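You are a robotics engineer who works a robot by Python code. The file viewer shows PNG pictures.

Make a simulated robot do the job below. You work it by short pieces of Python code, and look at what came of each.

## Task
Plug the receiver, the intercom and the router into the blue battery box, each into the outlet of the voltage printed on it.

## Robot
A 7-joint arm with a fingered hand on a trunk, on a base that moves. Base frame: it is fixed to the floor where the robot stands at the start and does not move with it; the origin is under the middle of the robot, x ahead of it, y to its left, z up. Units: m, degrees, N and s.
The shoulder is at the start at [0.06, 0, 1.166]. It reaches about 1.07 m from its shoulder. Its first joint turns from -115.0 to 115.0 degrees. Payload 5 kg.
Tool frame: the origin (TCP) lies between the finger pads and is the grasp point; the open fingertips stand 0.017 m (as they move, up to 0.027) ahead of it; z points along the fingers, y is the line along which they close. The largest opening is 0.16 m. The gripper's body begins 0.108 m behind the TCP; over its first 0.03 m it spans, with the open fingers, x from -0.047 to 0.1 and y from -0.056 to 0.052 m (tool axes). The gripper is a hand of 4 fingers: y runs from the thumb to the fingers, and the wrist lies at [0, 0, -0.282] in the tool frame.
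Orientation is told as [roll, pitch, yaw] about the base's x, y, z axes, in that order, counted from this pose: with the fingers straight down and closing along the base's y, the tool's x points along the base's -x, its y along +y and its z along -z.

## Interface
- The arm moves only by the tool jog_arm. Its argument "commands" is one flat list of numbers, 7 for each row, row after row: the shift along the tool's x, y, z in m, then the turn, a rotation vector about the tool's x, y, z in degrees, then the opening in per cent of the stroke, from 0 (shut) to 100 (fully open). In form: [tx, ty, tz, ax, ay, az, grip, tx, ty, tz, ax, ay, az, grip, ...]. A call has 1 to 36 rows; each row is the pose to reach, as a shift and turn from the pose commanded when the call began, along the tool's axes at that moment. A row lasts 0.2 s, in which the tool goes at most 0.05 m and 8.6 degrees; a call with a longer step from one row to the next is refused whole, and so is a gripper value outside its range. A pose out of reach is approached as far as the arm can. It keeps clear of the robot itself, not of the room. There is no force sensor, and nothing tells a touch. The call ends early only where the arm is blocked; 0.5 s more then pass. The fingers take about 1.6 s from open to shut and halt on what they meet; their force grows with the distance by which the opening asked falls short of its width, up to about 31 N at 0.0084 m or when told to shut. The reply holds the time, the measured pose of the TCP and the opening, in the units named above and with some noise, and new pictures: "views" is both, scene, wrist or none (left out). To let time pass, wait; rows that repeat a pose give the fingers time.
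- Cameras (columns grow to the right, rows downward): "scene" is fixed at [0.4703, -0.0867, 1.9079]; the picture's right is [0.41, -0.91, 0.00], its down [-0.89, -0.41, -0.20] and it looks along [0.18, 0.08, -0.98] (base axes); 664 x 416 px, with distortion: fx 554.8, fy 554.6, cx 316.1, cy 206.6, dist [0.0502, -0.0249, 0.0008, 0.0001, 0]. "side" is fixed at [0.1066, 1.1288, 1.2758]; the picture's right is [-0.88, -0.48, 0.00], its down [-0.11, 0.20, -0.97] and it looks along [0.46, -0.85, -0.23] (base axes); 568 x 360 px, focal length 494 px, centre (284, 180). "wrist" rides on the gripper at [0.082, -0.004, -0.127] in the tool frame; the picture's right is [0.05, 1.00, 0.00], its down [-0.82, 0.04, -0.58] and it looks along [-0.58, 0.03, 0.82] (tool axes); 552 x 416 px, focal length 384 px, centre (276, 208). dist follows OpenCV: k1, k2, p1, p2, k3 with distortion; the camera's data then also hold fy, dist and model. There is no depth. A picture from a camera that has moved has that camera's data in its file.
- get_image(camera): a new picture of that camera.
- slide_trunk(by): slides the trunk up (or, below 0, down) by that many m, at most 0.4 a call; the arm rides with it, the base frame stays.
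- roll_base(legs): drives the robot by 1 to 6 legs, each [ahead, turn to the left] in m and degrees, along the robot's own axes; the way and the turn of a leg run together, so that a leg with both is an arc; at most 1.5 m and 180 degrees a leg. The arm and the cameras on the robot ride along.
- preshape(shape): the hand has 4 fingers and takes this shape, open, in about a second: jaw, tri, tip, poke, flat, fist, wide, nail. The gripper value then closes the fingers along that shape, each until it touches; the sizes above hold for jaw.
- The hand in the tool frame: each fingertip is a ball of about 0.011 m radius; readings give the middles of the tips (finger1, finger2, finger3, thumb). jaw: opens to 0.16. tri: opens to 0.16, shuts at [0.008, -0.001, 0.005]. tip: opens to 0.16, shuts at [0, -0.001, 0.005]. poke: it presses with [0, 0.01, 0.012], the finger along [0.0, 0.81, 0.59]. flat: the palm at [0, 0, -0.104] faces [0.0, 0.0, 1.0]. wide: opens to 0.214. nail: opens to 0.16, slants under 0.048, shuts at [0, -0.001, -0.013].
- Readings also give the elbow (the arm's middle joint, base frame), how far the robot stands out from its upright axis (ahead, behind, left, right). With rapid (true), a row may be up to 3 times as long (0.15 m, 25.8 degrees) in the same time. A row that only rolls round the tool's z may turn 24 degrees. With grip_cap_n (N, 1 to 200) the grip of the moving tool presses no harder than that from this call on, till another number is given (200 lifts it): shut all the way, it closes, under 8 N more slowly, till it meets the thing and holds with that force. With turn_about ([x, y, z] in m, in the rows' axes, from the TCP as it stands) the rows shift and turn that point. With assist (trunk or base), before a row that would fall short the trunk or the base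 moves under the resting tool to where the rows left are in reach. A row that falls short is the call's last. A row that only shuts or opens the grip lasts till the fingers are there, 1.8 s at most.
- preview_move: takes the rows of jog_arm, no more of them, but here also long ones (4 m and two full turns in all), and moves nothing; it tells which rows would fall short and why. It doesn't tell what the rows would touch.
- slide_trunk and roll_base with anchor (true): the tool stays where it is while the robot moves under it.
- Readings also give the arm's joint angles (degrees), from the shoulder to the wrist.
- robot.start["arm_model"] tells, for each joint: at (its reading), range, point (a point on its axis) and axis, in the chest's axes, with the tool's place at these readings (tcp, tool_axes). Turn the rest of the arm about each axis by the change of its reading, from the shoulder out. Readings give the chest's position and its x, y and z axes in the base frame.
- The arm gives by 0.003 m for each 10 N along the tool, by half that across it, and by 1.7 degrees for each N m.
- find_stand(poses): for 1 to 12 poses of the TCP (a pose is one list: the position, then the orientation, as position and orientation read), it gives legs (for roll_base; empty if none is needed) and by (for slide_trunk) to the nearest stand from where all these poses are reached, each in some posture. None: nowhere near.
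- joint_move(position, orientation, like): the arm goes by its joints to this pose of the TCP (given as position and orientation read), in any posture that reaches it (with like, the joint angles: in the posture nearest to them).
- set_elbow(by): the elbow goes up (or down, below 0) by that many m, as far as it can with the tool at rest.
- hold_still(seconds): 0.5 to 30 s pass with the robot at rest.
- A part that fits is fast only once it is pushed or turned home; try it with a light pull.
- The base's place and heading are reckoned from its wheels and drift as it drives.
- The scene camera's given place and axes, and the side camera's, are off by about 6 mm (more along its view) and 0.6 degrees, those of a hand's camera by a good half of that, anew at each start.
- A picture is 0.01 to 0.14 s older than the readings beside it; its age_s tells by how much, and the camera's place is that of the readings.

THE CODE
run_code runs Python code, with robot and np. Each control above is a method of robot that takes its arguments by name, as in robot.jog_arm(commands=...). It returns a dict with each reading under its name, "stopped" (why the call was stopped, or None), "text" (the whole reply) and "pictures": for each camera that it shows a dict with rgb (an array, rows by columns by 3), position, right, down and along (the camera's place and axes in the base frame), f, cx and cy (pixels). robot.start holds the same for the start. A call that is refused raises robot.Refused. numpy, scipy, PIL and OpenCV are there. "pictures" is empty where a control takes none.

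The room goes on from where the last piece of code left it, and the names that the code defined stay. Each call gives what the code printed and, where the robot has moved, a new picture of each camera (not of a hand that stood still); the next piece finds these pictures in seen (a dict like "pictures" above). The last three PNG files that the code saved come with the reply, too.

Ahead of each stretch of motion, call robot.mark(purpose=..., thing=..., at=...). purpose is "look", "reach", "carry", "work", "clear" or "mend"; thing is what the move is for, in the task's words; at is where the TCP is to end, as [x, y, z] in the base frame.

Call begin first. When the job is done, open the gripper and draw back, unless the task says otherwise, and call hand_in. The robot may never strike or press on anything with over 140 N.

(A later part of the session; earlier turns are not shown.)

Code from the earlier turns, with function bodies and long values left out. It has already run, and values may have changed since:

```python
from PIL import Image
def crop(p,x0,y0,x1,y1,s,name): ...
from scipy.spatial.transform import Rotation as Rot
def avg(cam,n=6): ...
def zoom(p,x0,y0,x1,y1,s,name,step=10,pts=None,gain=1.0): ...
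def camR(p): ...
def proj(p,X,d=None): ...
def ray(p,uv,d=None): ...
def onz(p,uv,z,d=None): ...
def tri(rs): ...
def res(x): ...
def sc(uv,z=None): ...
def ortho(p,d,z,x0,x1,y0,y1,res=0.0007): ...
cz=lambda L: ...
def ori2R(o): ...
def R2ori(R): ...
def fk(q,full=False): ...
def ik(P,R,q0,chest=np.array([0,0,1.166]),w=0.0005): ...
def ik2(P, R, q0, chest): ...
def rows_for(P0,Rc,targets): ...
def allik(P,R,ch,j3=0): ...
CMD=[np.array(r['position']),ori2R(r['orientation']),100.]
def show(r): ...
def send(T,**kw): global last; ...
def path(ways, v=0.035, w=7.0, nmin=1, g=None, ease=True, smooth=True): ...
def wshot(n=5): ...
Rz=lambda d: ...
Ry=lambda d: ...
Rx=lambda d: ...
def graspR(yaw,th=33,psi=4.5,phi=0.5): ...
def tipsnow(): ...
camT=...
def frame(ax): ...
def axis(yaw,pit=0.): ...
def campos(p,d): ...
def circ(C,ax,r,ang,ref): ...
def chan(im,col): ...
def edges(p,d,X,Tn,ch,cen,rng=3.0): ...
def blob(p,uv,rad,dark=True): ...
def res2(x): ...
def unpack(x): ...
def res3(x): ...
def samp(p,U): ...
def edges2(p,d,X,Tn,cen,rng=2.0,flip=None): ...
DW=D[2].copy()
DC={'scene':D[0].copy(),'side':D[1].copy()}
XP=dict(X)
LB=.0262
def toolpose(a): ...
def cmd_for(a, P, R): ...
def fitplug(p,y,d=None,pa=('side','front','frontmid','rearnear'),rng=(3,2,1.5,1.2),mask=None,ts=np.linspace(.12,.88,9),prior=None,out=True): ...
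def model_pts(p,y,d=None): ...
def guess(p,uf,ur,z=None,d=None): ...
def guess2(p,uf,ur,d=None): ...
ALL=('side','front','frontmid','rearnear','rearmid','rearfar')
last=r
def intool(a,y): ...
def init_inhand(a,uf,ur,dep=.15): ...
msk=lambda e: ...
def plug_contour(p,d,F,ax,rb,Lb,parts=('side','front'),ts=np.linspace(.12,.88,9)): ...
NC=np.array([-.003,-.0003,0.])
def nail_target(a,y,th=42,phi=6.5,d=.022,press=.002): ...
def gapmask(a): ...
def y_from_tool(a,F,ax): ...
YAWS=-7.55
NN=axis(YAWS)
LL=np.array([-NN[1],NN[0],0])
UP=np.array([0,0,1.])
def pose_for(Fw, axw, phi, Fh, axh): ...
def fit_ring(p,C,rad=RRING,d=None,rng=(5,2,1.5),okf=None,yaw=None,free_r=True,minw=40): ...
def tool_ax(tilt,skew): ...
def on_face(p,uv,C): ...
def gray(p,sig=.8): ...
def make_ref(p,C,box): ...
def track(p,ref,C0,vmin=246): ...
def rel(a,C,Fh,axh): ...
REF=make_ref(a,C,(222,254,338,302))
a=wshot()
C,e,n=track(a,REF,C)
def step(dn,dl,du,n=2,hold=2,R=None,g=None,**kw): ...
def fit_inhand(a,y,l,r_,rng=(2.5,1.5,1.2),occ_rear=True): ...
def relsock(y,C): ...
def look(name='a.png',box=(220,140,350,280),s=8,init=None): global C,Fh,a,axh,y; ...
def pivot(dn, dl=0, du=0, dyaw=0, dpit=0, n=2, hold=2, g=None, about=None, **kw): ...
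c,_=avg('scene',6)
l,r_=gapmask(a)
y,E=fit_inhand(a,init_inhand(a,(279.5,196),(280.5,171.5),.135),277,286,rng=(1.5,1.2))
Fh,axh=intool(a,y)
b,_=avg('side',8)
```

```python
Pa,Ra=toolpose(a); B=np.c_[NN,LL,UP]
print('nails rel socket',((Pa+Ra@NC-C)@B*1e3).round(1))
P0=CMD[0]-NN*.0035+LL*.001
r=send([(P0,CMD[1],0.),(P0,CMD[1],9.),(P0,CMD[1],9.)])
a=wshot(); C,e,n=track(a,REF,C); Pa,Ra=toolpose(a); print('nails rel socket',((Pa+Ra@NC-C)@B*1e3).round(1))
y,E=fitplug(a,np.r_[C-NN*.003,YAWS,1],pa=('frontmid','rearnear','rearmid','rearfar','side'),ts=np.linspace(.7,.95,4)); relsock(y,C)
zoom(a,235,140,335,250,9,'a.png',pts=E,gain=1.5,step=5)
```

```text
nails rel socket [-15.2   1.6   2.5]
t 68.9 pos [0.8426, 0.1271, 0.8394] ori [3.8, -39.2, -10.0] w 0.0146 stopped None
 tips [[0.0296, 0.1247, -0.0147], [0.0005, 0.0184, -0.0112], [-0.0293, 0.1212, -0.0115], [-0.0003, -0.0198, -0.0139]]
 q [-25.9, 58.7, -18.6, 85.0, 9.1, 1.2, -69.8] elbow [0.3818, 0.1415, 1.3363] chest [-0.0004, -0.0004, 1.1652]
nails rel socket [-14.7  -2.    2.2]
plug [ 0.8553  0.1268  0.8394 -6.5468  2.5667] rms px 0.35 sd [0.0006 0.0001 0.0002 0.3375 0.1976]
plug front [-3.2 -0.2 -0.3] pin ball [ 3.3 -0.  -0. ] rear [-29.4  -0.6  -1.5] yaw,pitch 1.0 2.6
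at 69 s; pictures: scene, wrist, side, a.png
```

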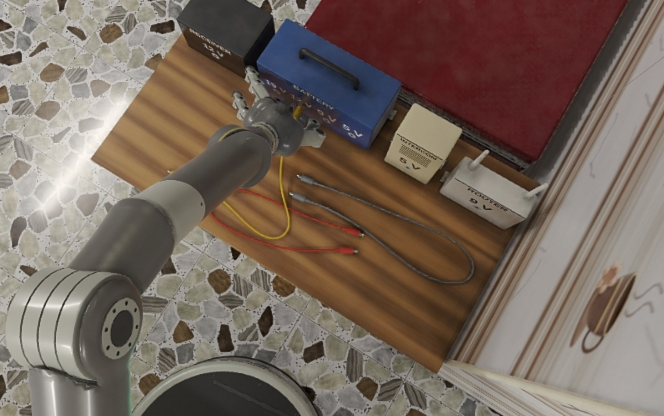

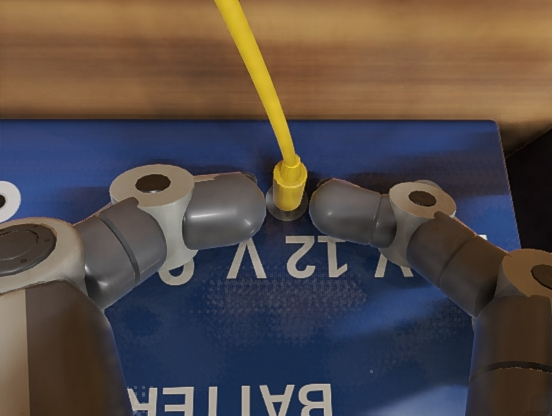

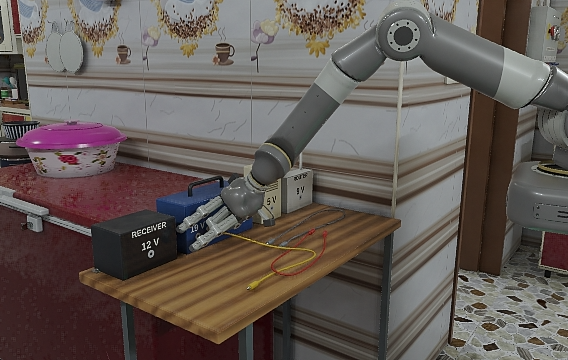

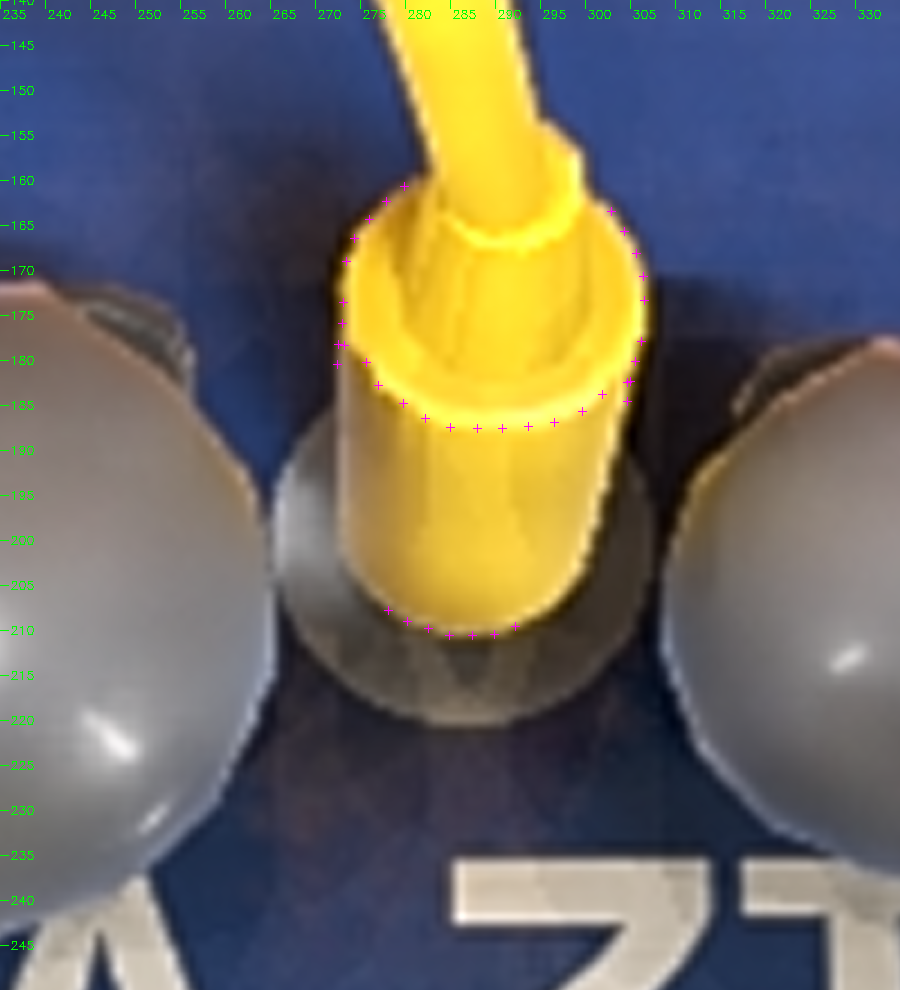

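```python
NC=np.array([-.003,0.,0.])
rear=y[:3]-axis(*y[3:])*LB
Rp=graspR(YAWS,45,3.5,4)
Pq,Rq=cmd_for(a,rear-NN*.003-Rp@NC,Rp)
T=path([(Pq,Rq)],v=.007,w=3); T+=[T[-1]]*2
r=send(T)
a=wshot(); C,e,n=track(a,REF,C); Pa,Ra=toolpose(a); print(e,'nails rel socket',((Pa+Ra@NC-C)@B*1e3).round(1))
y,E=fitplug(a,np.r_[C-NN*.003,YAWS+1,2.5],pa=('frontmid','rearnear','rearmid','rearfar','side'),ts=np.linspace(.7,.95,4)); relsock(y,C)
zoom(a,235,150,335,260,9,'a.png',pts=np.vstack([E,proj(camT,NC,DW)]),gain=1.5,step=5)
```

```text
t 70.2 pos [0.8234, 0.134, 0.8365] ori [5.6, -45.1, -8.2] w 0.0146 stopped None
 tips [[0.0296, 0.1247, -0.0147], [0.0005, 0.0184, -0.0112], [-0.0298, 0.1243, -0.0147], [-0.0001, -0.021, -0.0141]]
 q [-25.7, 57.2, -16.5, 93.2, 11.4, -14.3, -67.0] elbow [0.3745, 0.1403, 1.344] chest [-0.0004, -0.0001, 1.1652]
7.27340953557618 nails rel socket [-33.4   2.   -1.7]
plug [ 0.8618  0.128   0.84   -6.858   3.6364] rms px 0.57 sd [0.001  0.0002 0.0001 0.4296 0.2543]
plug front [ 3.6  0.7 -1. ] pin ball [10.1  0.8 -0.6] rear [-22.6   0.4  -2.7] yaw,pitch 0.7 3.6
at 70 s; pictures: scene, wrist, side, a.png
```

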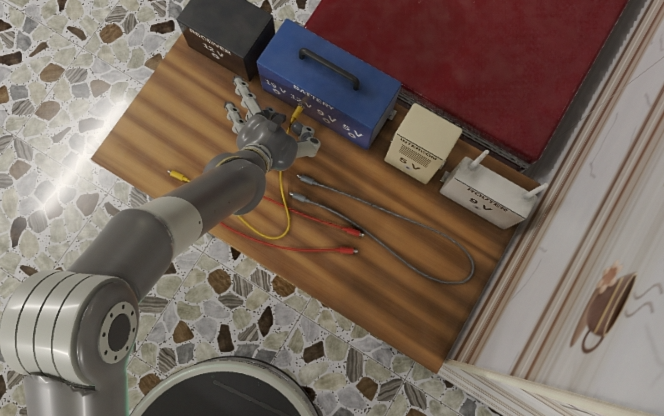

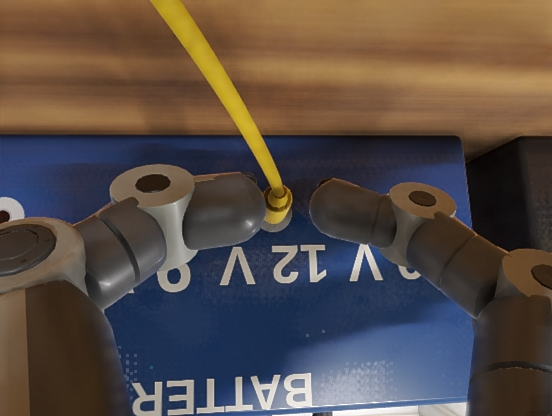

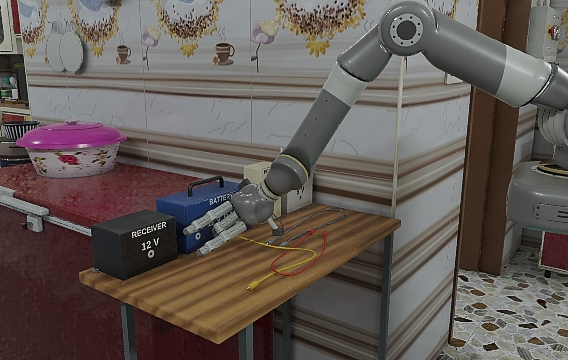

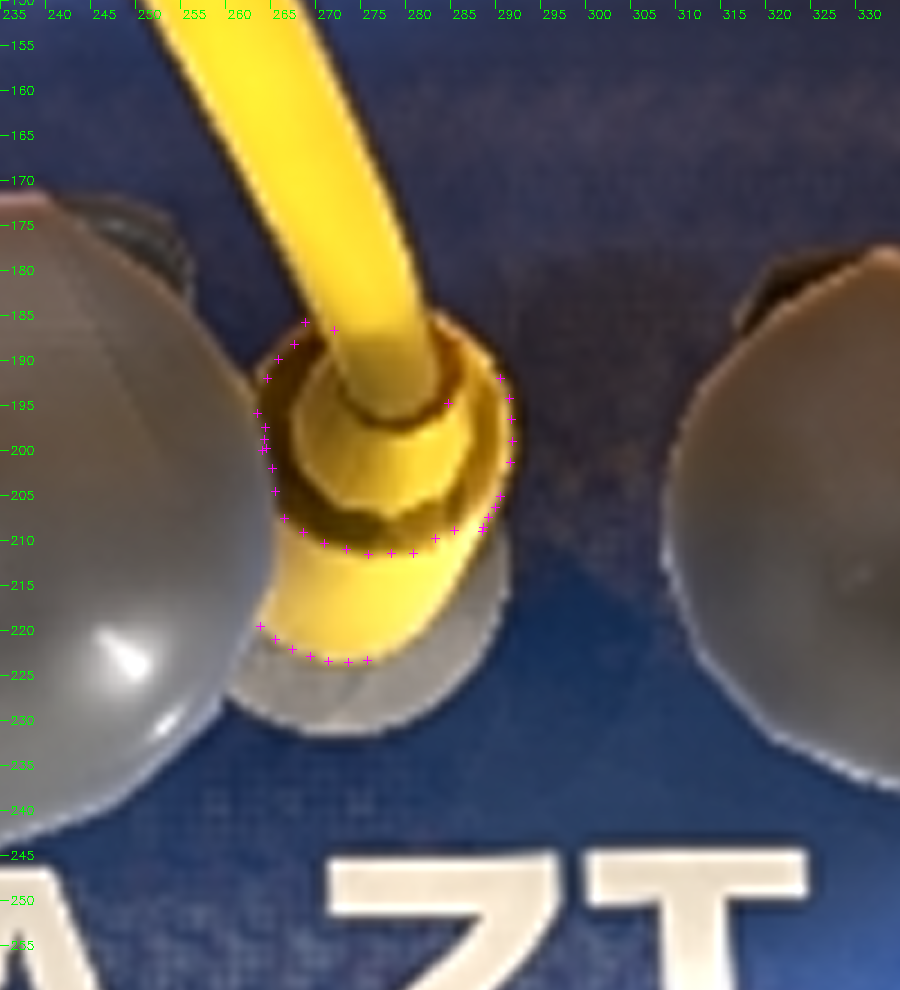

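```python
NC=np.array([-.003,-.0012,0.])
def status(name='a.png',box=(235,150,335,260),s=9):
    global a,C
    a=wshot(); C,e,n=track(a,REF,C); Pa,Ra=toolpose(a)
    print('track',round(e,1),'nails rel socket',((Pa+Ra@NC-C)@B*1e3).round(1),'finger3',((Pa+Ra@a['tips'][2]-C)@B*1e3).round(0),'cmd-ori',(R2ori(Ra)-R2ori(CMD[1])).round(1))
    zoom(a,*box,s,name,gain=1.5,step=5,pts=proj(a,np.array([C,C-NN*LB]),DW))
P0=CMD[0]+(-1.7*LL+1.0*UP+1.0*NN)*1e-3
r=send([(P0,CMD[1],9.),(P0,CMD[1],0.),(P0,CMD[1],0.)],grip_cap_n=5); status('a.png')
step(7,0,0,n=4,hold=2); status('b.png')
c,_=avg('scene',6); zoom(c,280,90,320,130,18,'c.png',gain=1.9,step=5)
```

```text
t 71.9 pos [0.8241, 0.1338, 0.8388] ori [5.6, -45.1, -8.1] w 0.0 stopped None
 tips [[0.0299, 0.1165, -0.0079], [-0.0002, 0.0083, -0.0115], [-0.0296, 0.1178, -0.0095], [-0.0001, -0.0127, -0.0139]]
 q [-25.4, 57.0, -16.4, 93.1, 11.1, -14.1, -67.1] elbow [0.3754, 0.1365, 1.3445] chest [-0.0006, -0.0001, 1.1652]
track 12.0 nails rel socket [-32.2  -0.6  -0.1] finger3 [-28. 117.  34.] cmd-ori [-0.1  0.1 -0.2]
t 73.2 pos [0.8305, 0.1328, 0.8381] ori [5.7, -45.0, -8.1] w 0.0 stopped None
 tips [[0.0303, 0.1014, 0.0018], [0.0002, 0.0086, -0.0111], [-0.0299, 0.1007, 0.0025], [-0.0001, -0.0127, -0.0139]]
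 q [-25.0, 57.6, -16.2, 91.8, 10.6, -13.2, -67.2] elbow [0.378, 0.1363, 1.3406] chest [-0.0008, -0.0001, 1.1654]
track 12.3 nails rel socket [-26.9  -0.9  -0.6] finger3 [-12. 101.  24.] cmd-ori [-0.1  0.1 -0.2]
at 73 s; pictures: scene, wrist, side, a.png, b.png, c.png
```

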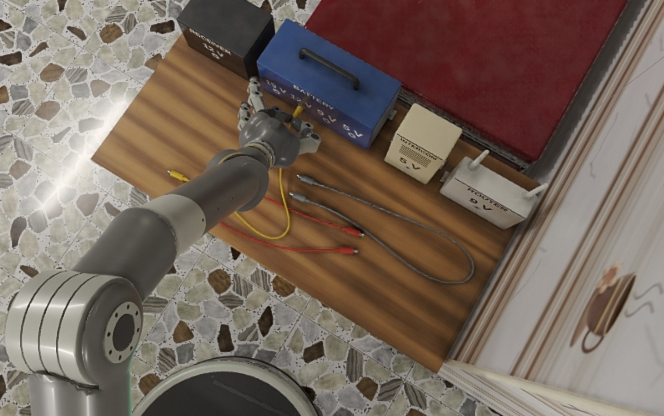

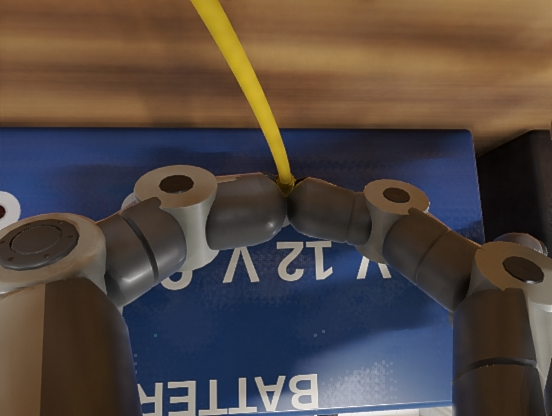

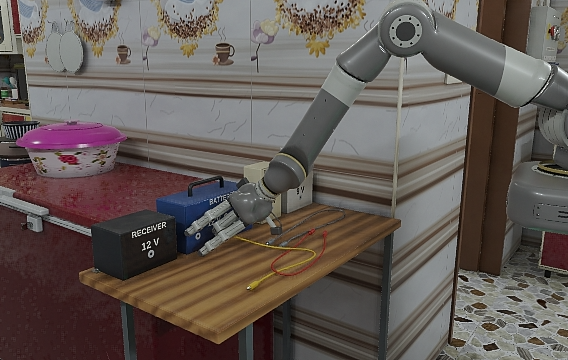

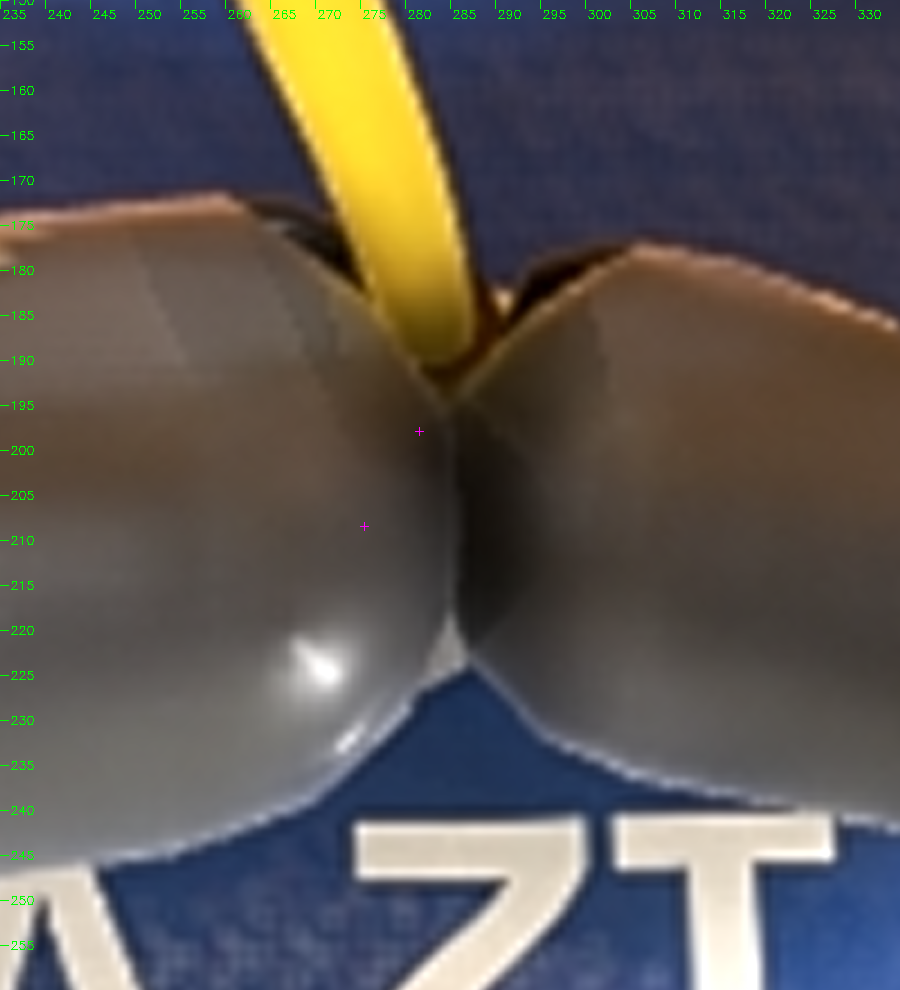

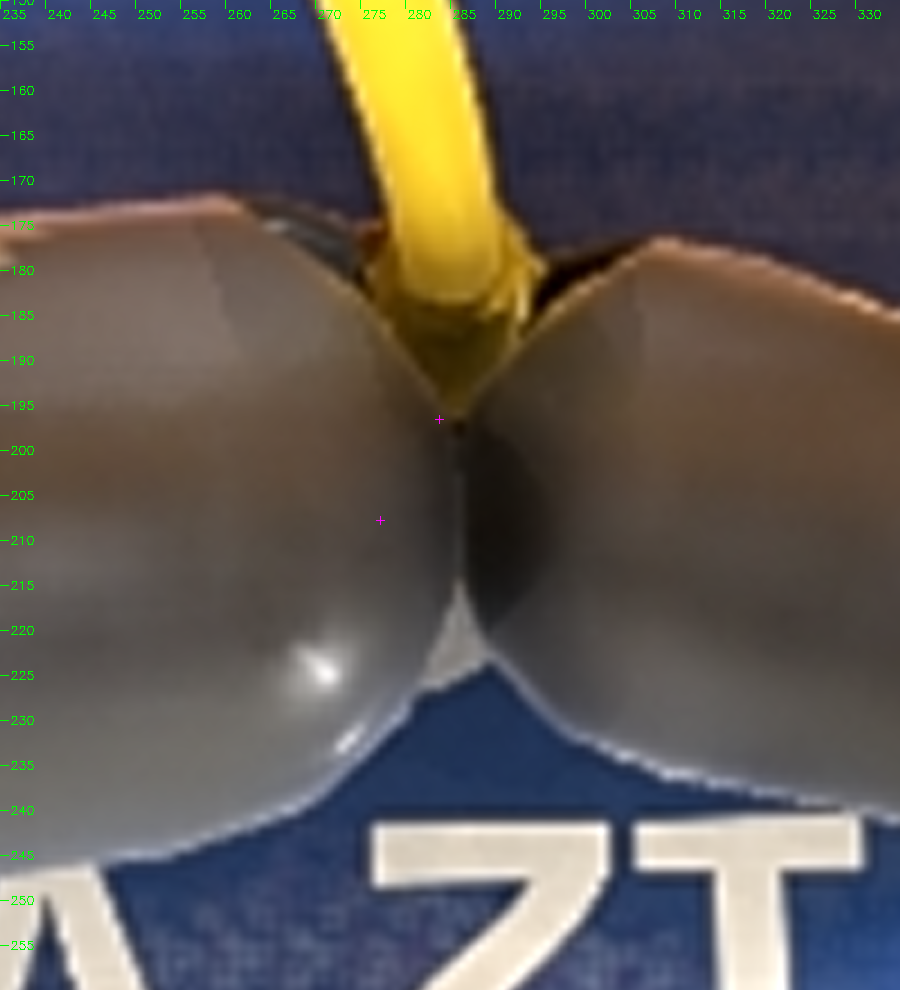

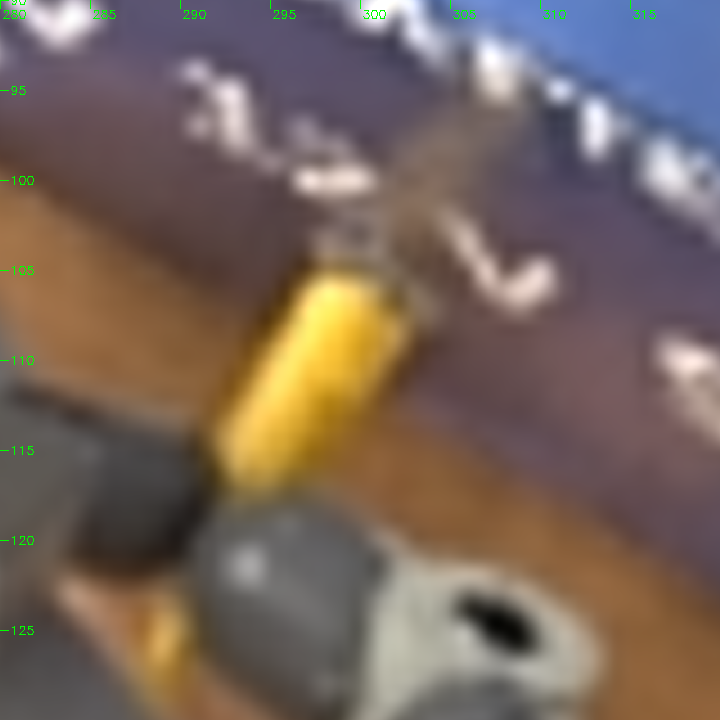

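```python
pivot(0,.5,2.5,dyaw=1.5,n=1,hold=0,about=NC)
step(4,0,0,n=2,hold=2); status('b.png')
c1=c; c,_=avg('scene',6); o1=zoom(c1,285,95,315,130,22,'c.png',gain=1.7,step=5); o2=zoom(c,285,95,315,130,22,'c.png',gain=1.7,step=5); Image.fromarray(np.hstack([o1,o2])).save('c.png')
```

```text
t 73.9 pos [0.8303, 0.1328, 0.8404] ori [5.9, -45.2, -6.4] w 0.0 stopped None
 tips [[0.0303, 0.1014, 0.0018], [0.0002, 0.0086, -0.0111], [-0.0299, 0.1007, 0.0025], [-0.0001, -0.0127, -0.0139]]
 q [-22.8, 56.9, -14.1, 92.2, 8.4, -14.2, -67.6] elbow [0.3808, 0.1241, 1.3458] chest [-0.0005, 0.0002, 1.1653]
t 74.8 pos [0.8329, 0.1316, 0.8405] ori [6.1, -45.1, -6.6] w 0.0 stopped None
 tips [[0.0303, 0.1014, 0.0018], [-0.0003, 0.0103, -0.0102], [-0.0299, 0.1007, 0.0025], [-0.0001, -0.0127, -0.0139]]
 q [-22.6, 57.1, -13.9, 91.7, 8.1, -13.8, -67.7] elbow [0.3836, 0.1252, 1.3455] chest [-0.0009, -0.0001, 1.1654]
track 17.6 nails rel socket [-24.3  -0.2   1.8] finger3 [-13. 102.  27.] cmd-ori [ 0.2 -0.  -0.3]
at 75 s; pictures: scene, wrist, side, b.png, c.png
```

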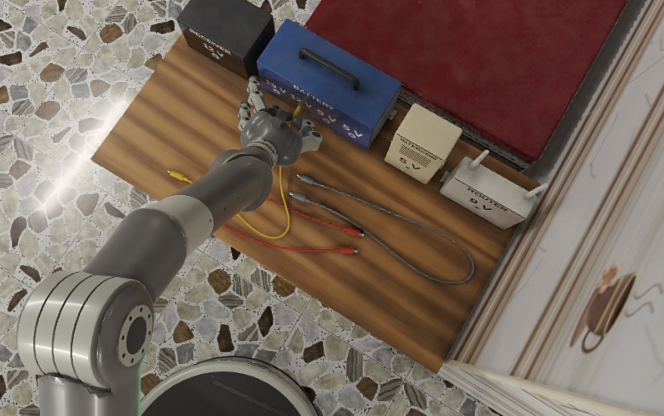

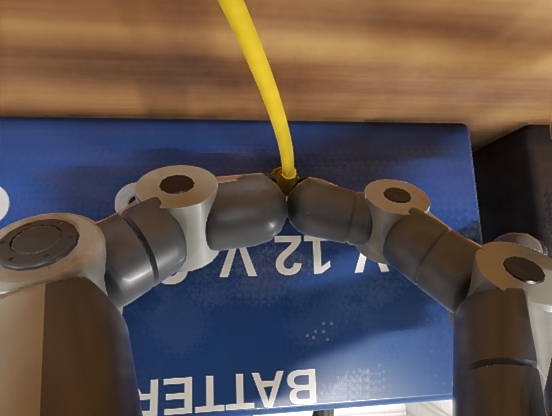

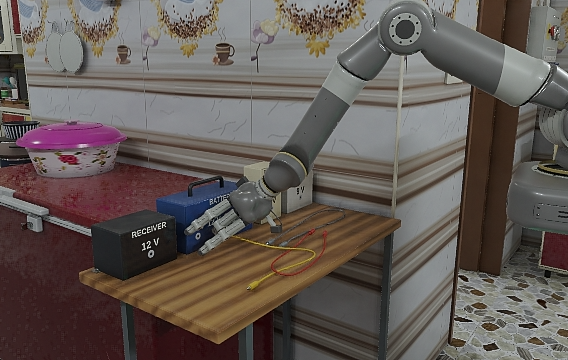

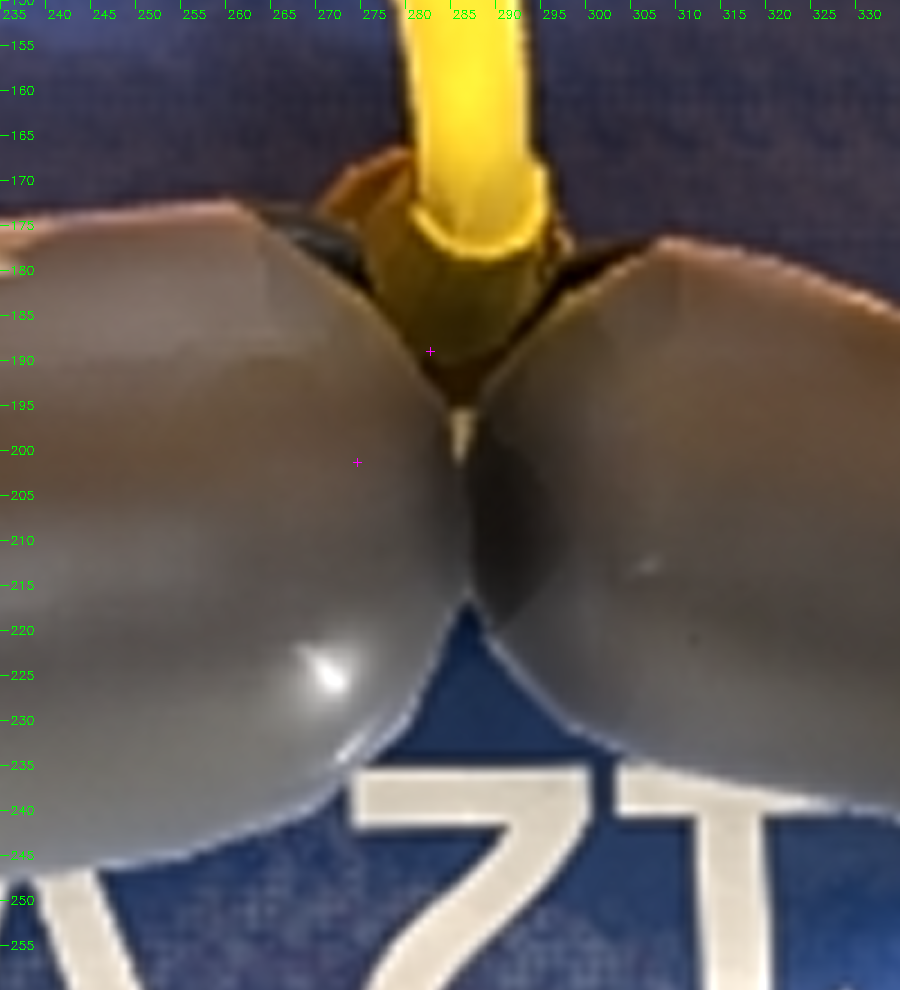

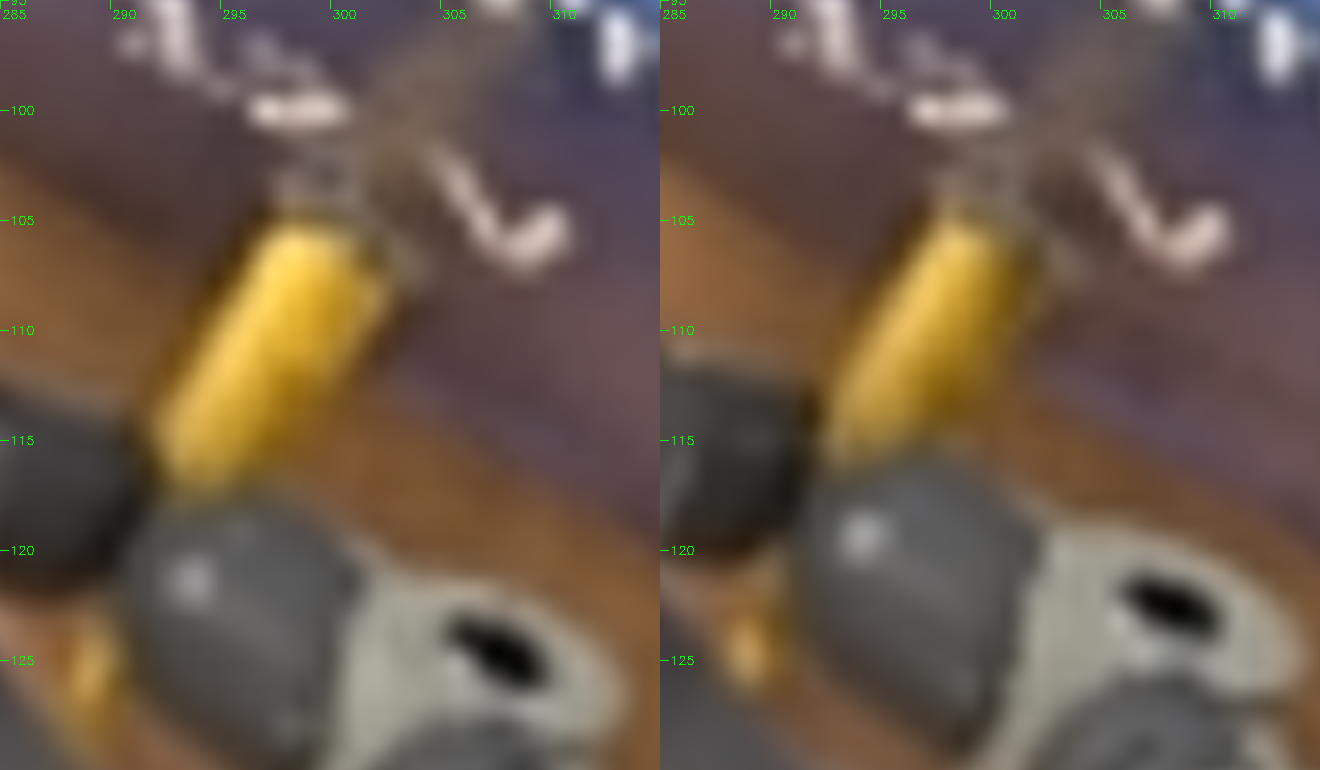

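```python
P0=CMD[0]-NN*.004
r=send([(P0,CMD[1],0.),(P0,CMD[1],11.),(P0,CMD[1],11.)])
status('a.png')
y,E=fitplug(a,np.r_[C-NN*.002,YAWS,5],pa=ALL,ts=np.linspace(.2,.9,6)); relsock(y,C)
Cn,rr,uv,E2=fit_ring(a,C,rng=(1.5,1.2),okf=lambda E:E[:,1]>proj(a,C,DW)[0,1]+3,minw=15); print('ring',(Cn-C)@B*1e3,rr)
zoom(a,235,140,335,250,9,'a.png',pts=np.vstack([E,E2]),gain=1.5,step=5)
c,_=avg('scene',6); zoom(c,285,95,315,130,22,'c.png',gain=1.7,step=5,pts=proj(c,np.array([XP['b12']+UP*.006,XP['b12']+UP*.004-NN*LB]),DC['scene']))
```

```text
t 76.7 pos [0.8321, 0.1311, 0.8405] ori [5.9, -45.3, -6.5] w 0.0184 stopped None
 tips [[0.0293, 0.1224, -0.013], [0.0001, 0.0201, -0.0123], [-0.0301, 0.1246, -0.0147], [0.0001, -0.0218, -0.0139]]
 q [-22.6, 57.0, -13.9, 92.2, 8.1, -14.4, -67.5] elbow [0.3806, 0.1223, 1.346] chest [-0.0, -0.0008, 1.1663]
track 8.3 nails rel socket [-24.8  -0.9   1.2] finger3 [-28. 123.  40.] cmd-ori [ 0.3 -0.2 -0.2]
plug [ 0.8548  0.1278  0.8408 -6.7757  3.9154] rms px 0.32 sd [0.0006 0.0001 0.0001 0.1553 0.1874]
plug front [-3.  -0.1 -0.4] pin ball [3.5 0.  0.1] rear [-29.1  -0.4  -2.1] yaw,pitch 0.8 3.9
ring [ 0.     -0.0059  0.0721] 0.008985965638323407
at 77 s; pictures: scene, wrist, side, a.png, c.png
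```

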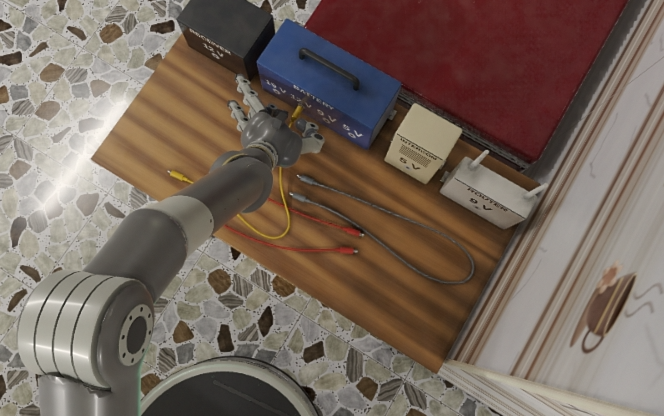

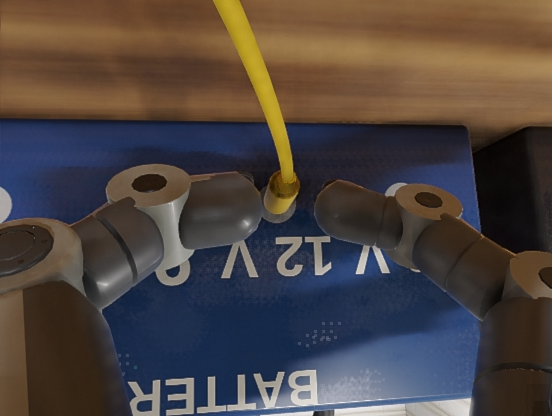

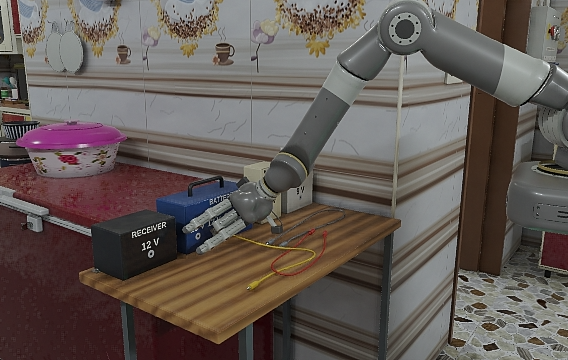

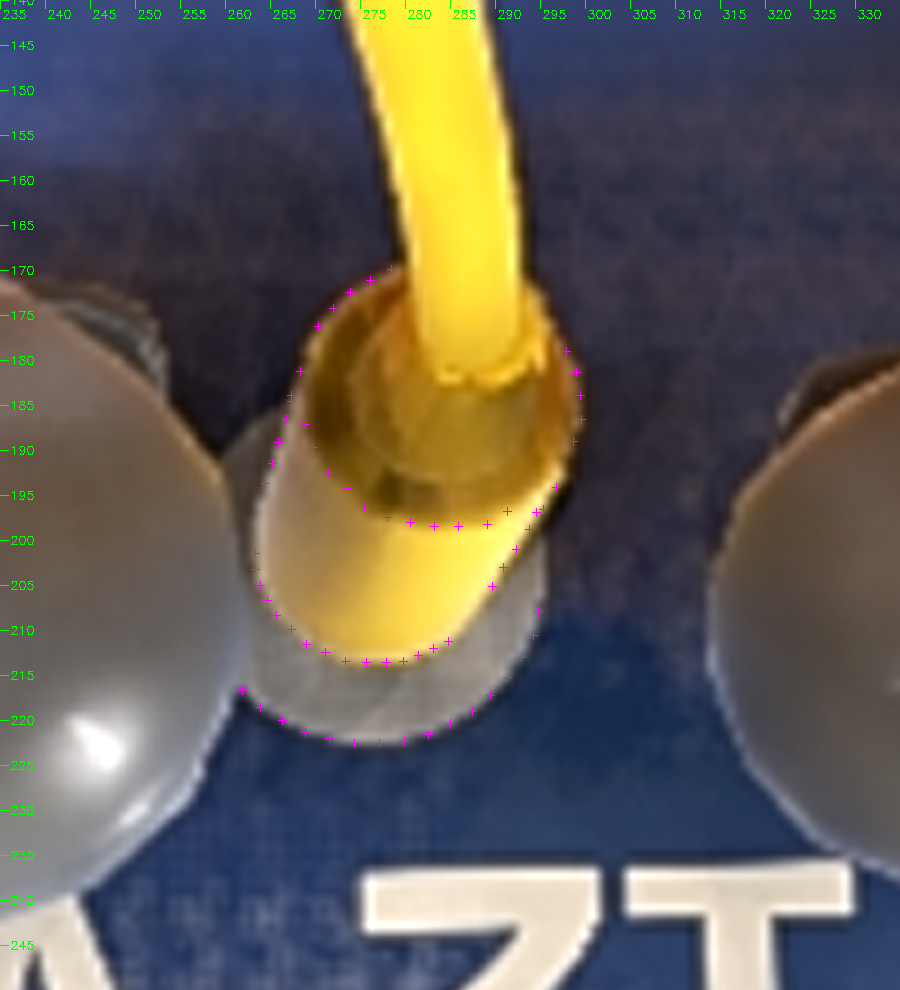

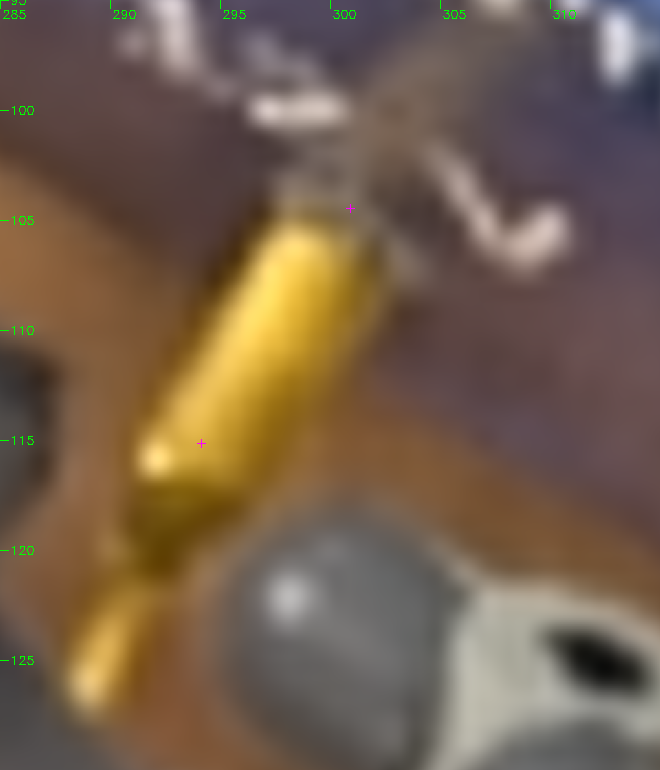

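```python
robot.mark(purpose='work',thing='yellow lead plug: press it home in the battery 12 V outlet',at=[0.835,0.131,0.831])
BC=np.array([0,-.0003,-.0125])
ax=axis(*y[3:]); tgt=y[:3]-ax*(LB+.009)
Rp=graspR(YAWS,45,7,8)
Pq,Rq=cmd_for(a,tgt-Rp@BC,Rp)
T=path([(Pq,Rq)],v=.004,w=2); T+=[T[-1]]*2
r=send(T); status('a.png',box=(235,170,335,280))
Pa,Ra=toolpose(a); print('pads rel socket',((Pa+Ra@BC-C)@B*1e3).round(1))
```

```text
t 78.0 pos [0.8305, 0.1337, 0.8293] ori [11.1, -45.3, -8.5] w 0.0184 stopped None
 tips [[0.0293, 0.1224, -0.013], [0.0001, 0.0201, -0.0123], [-0.0301, 0.1246, -0.0147], [0.0001, -0.0218, -0.0139]]
 q [-15.1, 57.2, -5.6, 92.7, 6.7, -18.5, -69.6] elbow [0.3945, 0.0864, 1.3425] chest [-0.0, -0.0007, 1.1668]
track 10.0 nails rel socket [-26.3   1.4  -8.8] finger3 [-33. 122.  37.] cmd-ori [-0.2 -0.1  0. ]
pads rel socket [-37.3   0.   -2.2]
at 78 s; pictures: scene, wrist, side, a.png
```

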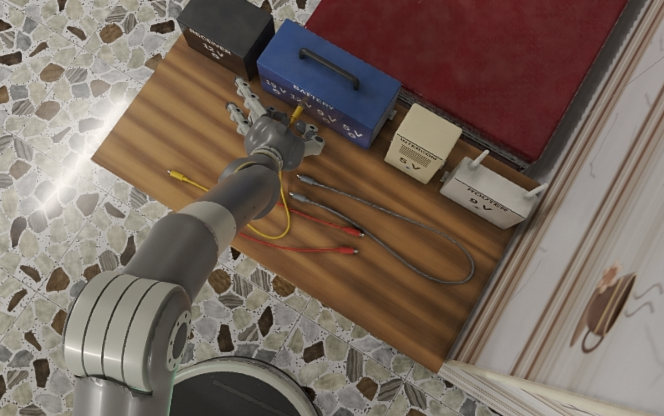

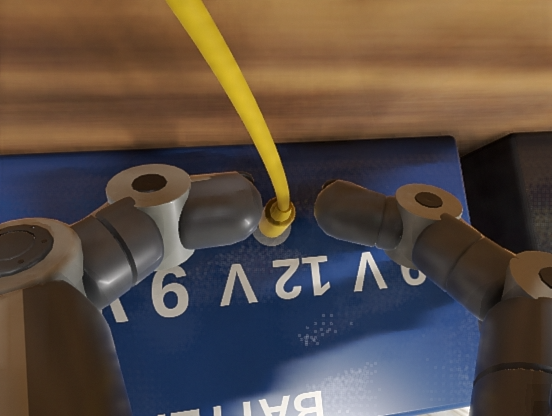

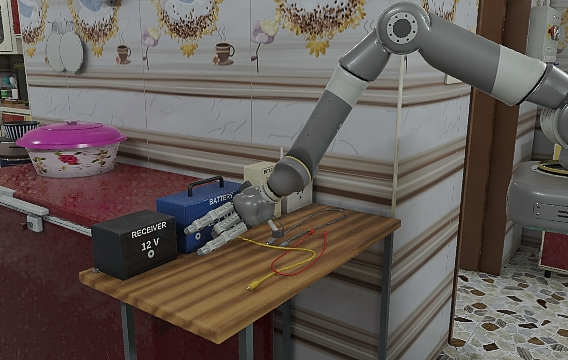

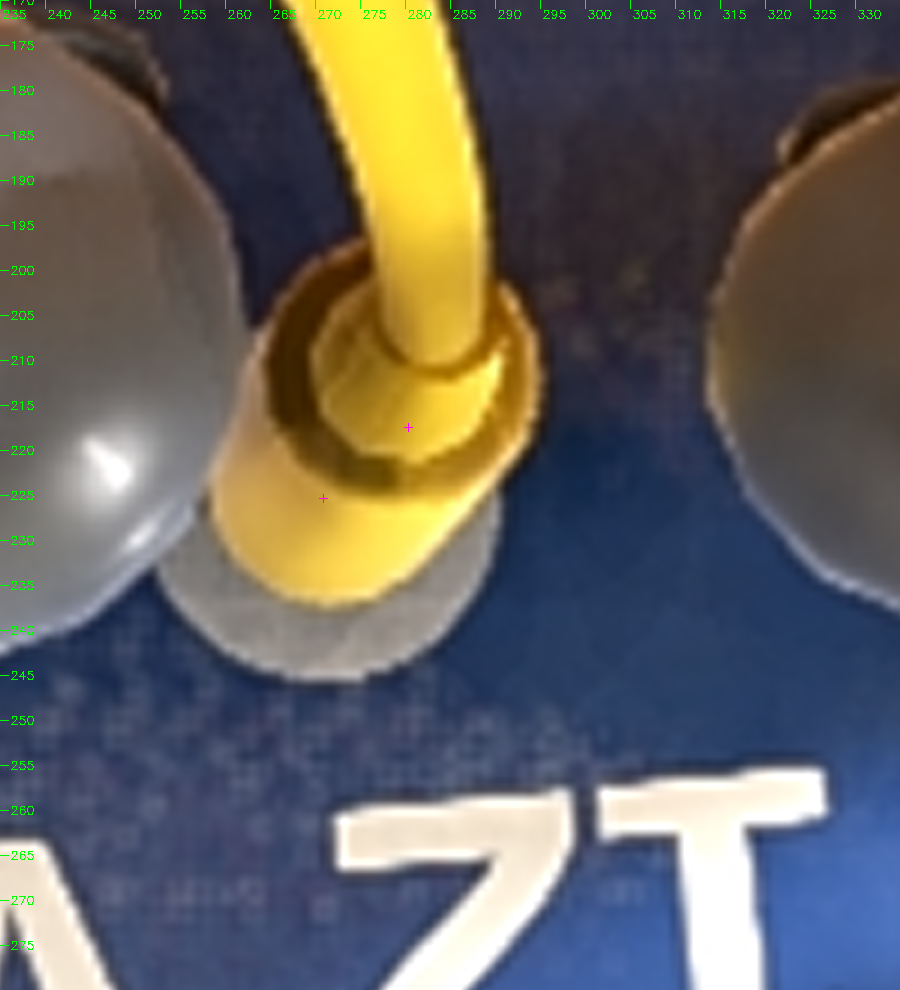

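```python
def st2(name):
    status(name,box=(235,170,335,280)); Pa,Ra=toolpose(a); print('pads rel socket',((Pa+Ra@BC-C)@B*1e3).round(1))
def scene_zoom(n,name,prev=None,s=22):
    c,_=avg('scene',6); u=proj(c,XP[n],DC['scene'])[0]; x0,y0=int(u[0])-16,int(u[1])-10
    o=zoom(c,x0,y0,x0+30,y0+35,s,name,gain=1.7,step=5,pts=proj(c,np.array([XP[n]+UP*.006,XP[n]+UP*.006-NN*LB]),DC['scene']))
    if prev is not None: Image.fromarray(np.hstack([prev,o])).save(name)
    return o
r=send([(CMD[0],CMD[1],0.)]*2,grip_cap_n=18)
step(2.5,0,2.0,n=2,hold=2); st2('a.png'); o=scene_zoom('b12','c.png')
step(4.5,0,0,n=3,hold=2); st2('b.png'); o=scene_zoom('b12','c.png',o)
```

```text
t 79.7 pos [0.8314, 0.133, 0.829] ori [11.2, -45.2, -8.6] w 0.0007 stopped None
 tips [[0.0296, 0.1063, 0.0002], [-0.0004, 0.0089, -0.0122], [-0.0299, 0.1079, -0.0034], [0.0005, -0.0151, -0.0146]]
 q [-15.0, 57.2, -5.5, 92.7, 6.7, -18.3, -69.6] elbow [0.3963, 0.087, 1.3458] chest [0.0001, -0.0008, 1.1668]
t 80.7 pos [0.8302, 0.1325, 0.8297] ori [11.1, -45.1, -8.6] w 0.0008 stopped None
 tips [[0.0305, 0.1031, 0.0021], [-0.0004, 0.0089, -0.0122], [-0.03, 0.095, 0.0045], [0.0005, -0.0151, -0.0146]]
 q [-15.0, 57.1, -5.5, 92.6, 6.5, -17.9, -69.6] elbow [0.3998, 0.0854, 1.3436] chest [-0.0001, -0.0008, 1.1668]
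track 9.9 nails rel socket [-26.5   0.7  -8.7] finger3 [-16.  96.  20.] cmd-ori [ 0.1  0.2 -0.2]
pads rel socket [-37.4  -0.7  -2. ]
t 81.8 pos [0.833, 0.1347, 0.8298] ori [11.1, -45.0, -8.6] w 0.0008 stopped None
 tips [[0.0305, 0.1031, 0.0021], [-0.0004, 0.0089, -0.0122], [-0.03, 0.095, 0.0045], [0.0005, -0.0151, -0.0146]]
 q [-14.8, 57.5, -5.4, 91.9, 6.2, -17.5, -69.6] elbow [0.396, 0.0862, 1.3396] chest [-0.0004, -0.0007, 1.1668]
track 9.5 nails rel socket [-23.8   1.1  -9.4] finger3 [-13.  96.  20.] cmd-ori [-0.1  0.2 -0.2]
pads rel socket [-34.7  -0.3  -2.7]
at 82 s; pictures: scene, wrist, side, a.png, b.png, c.png
```

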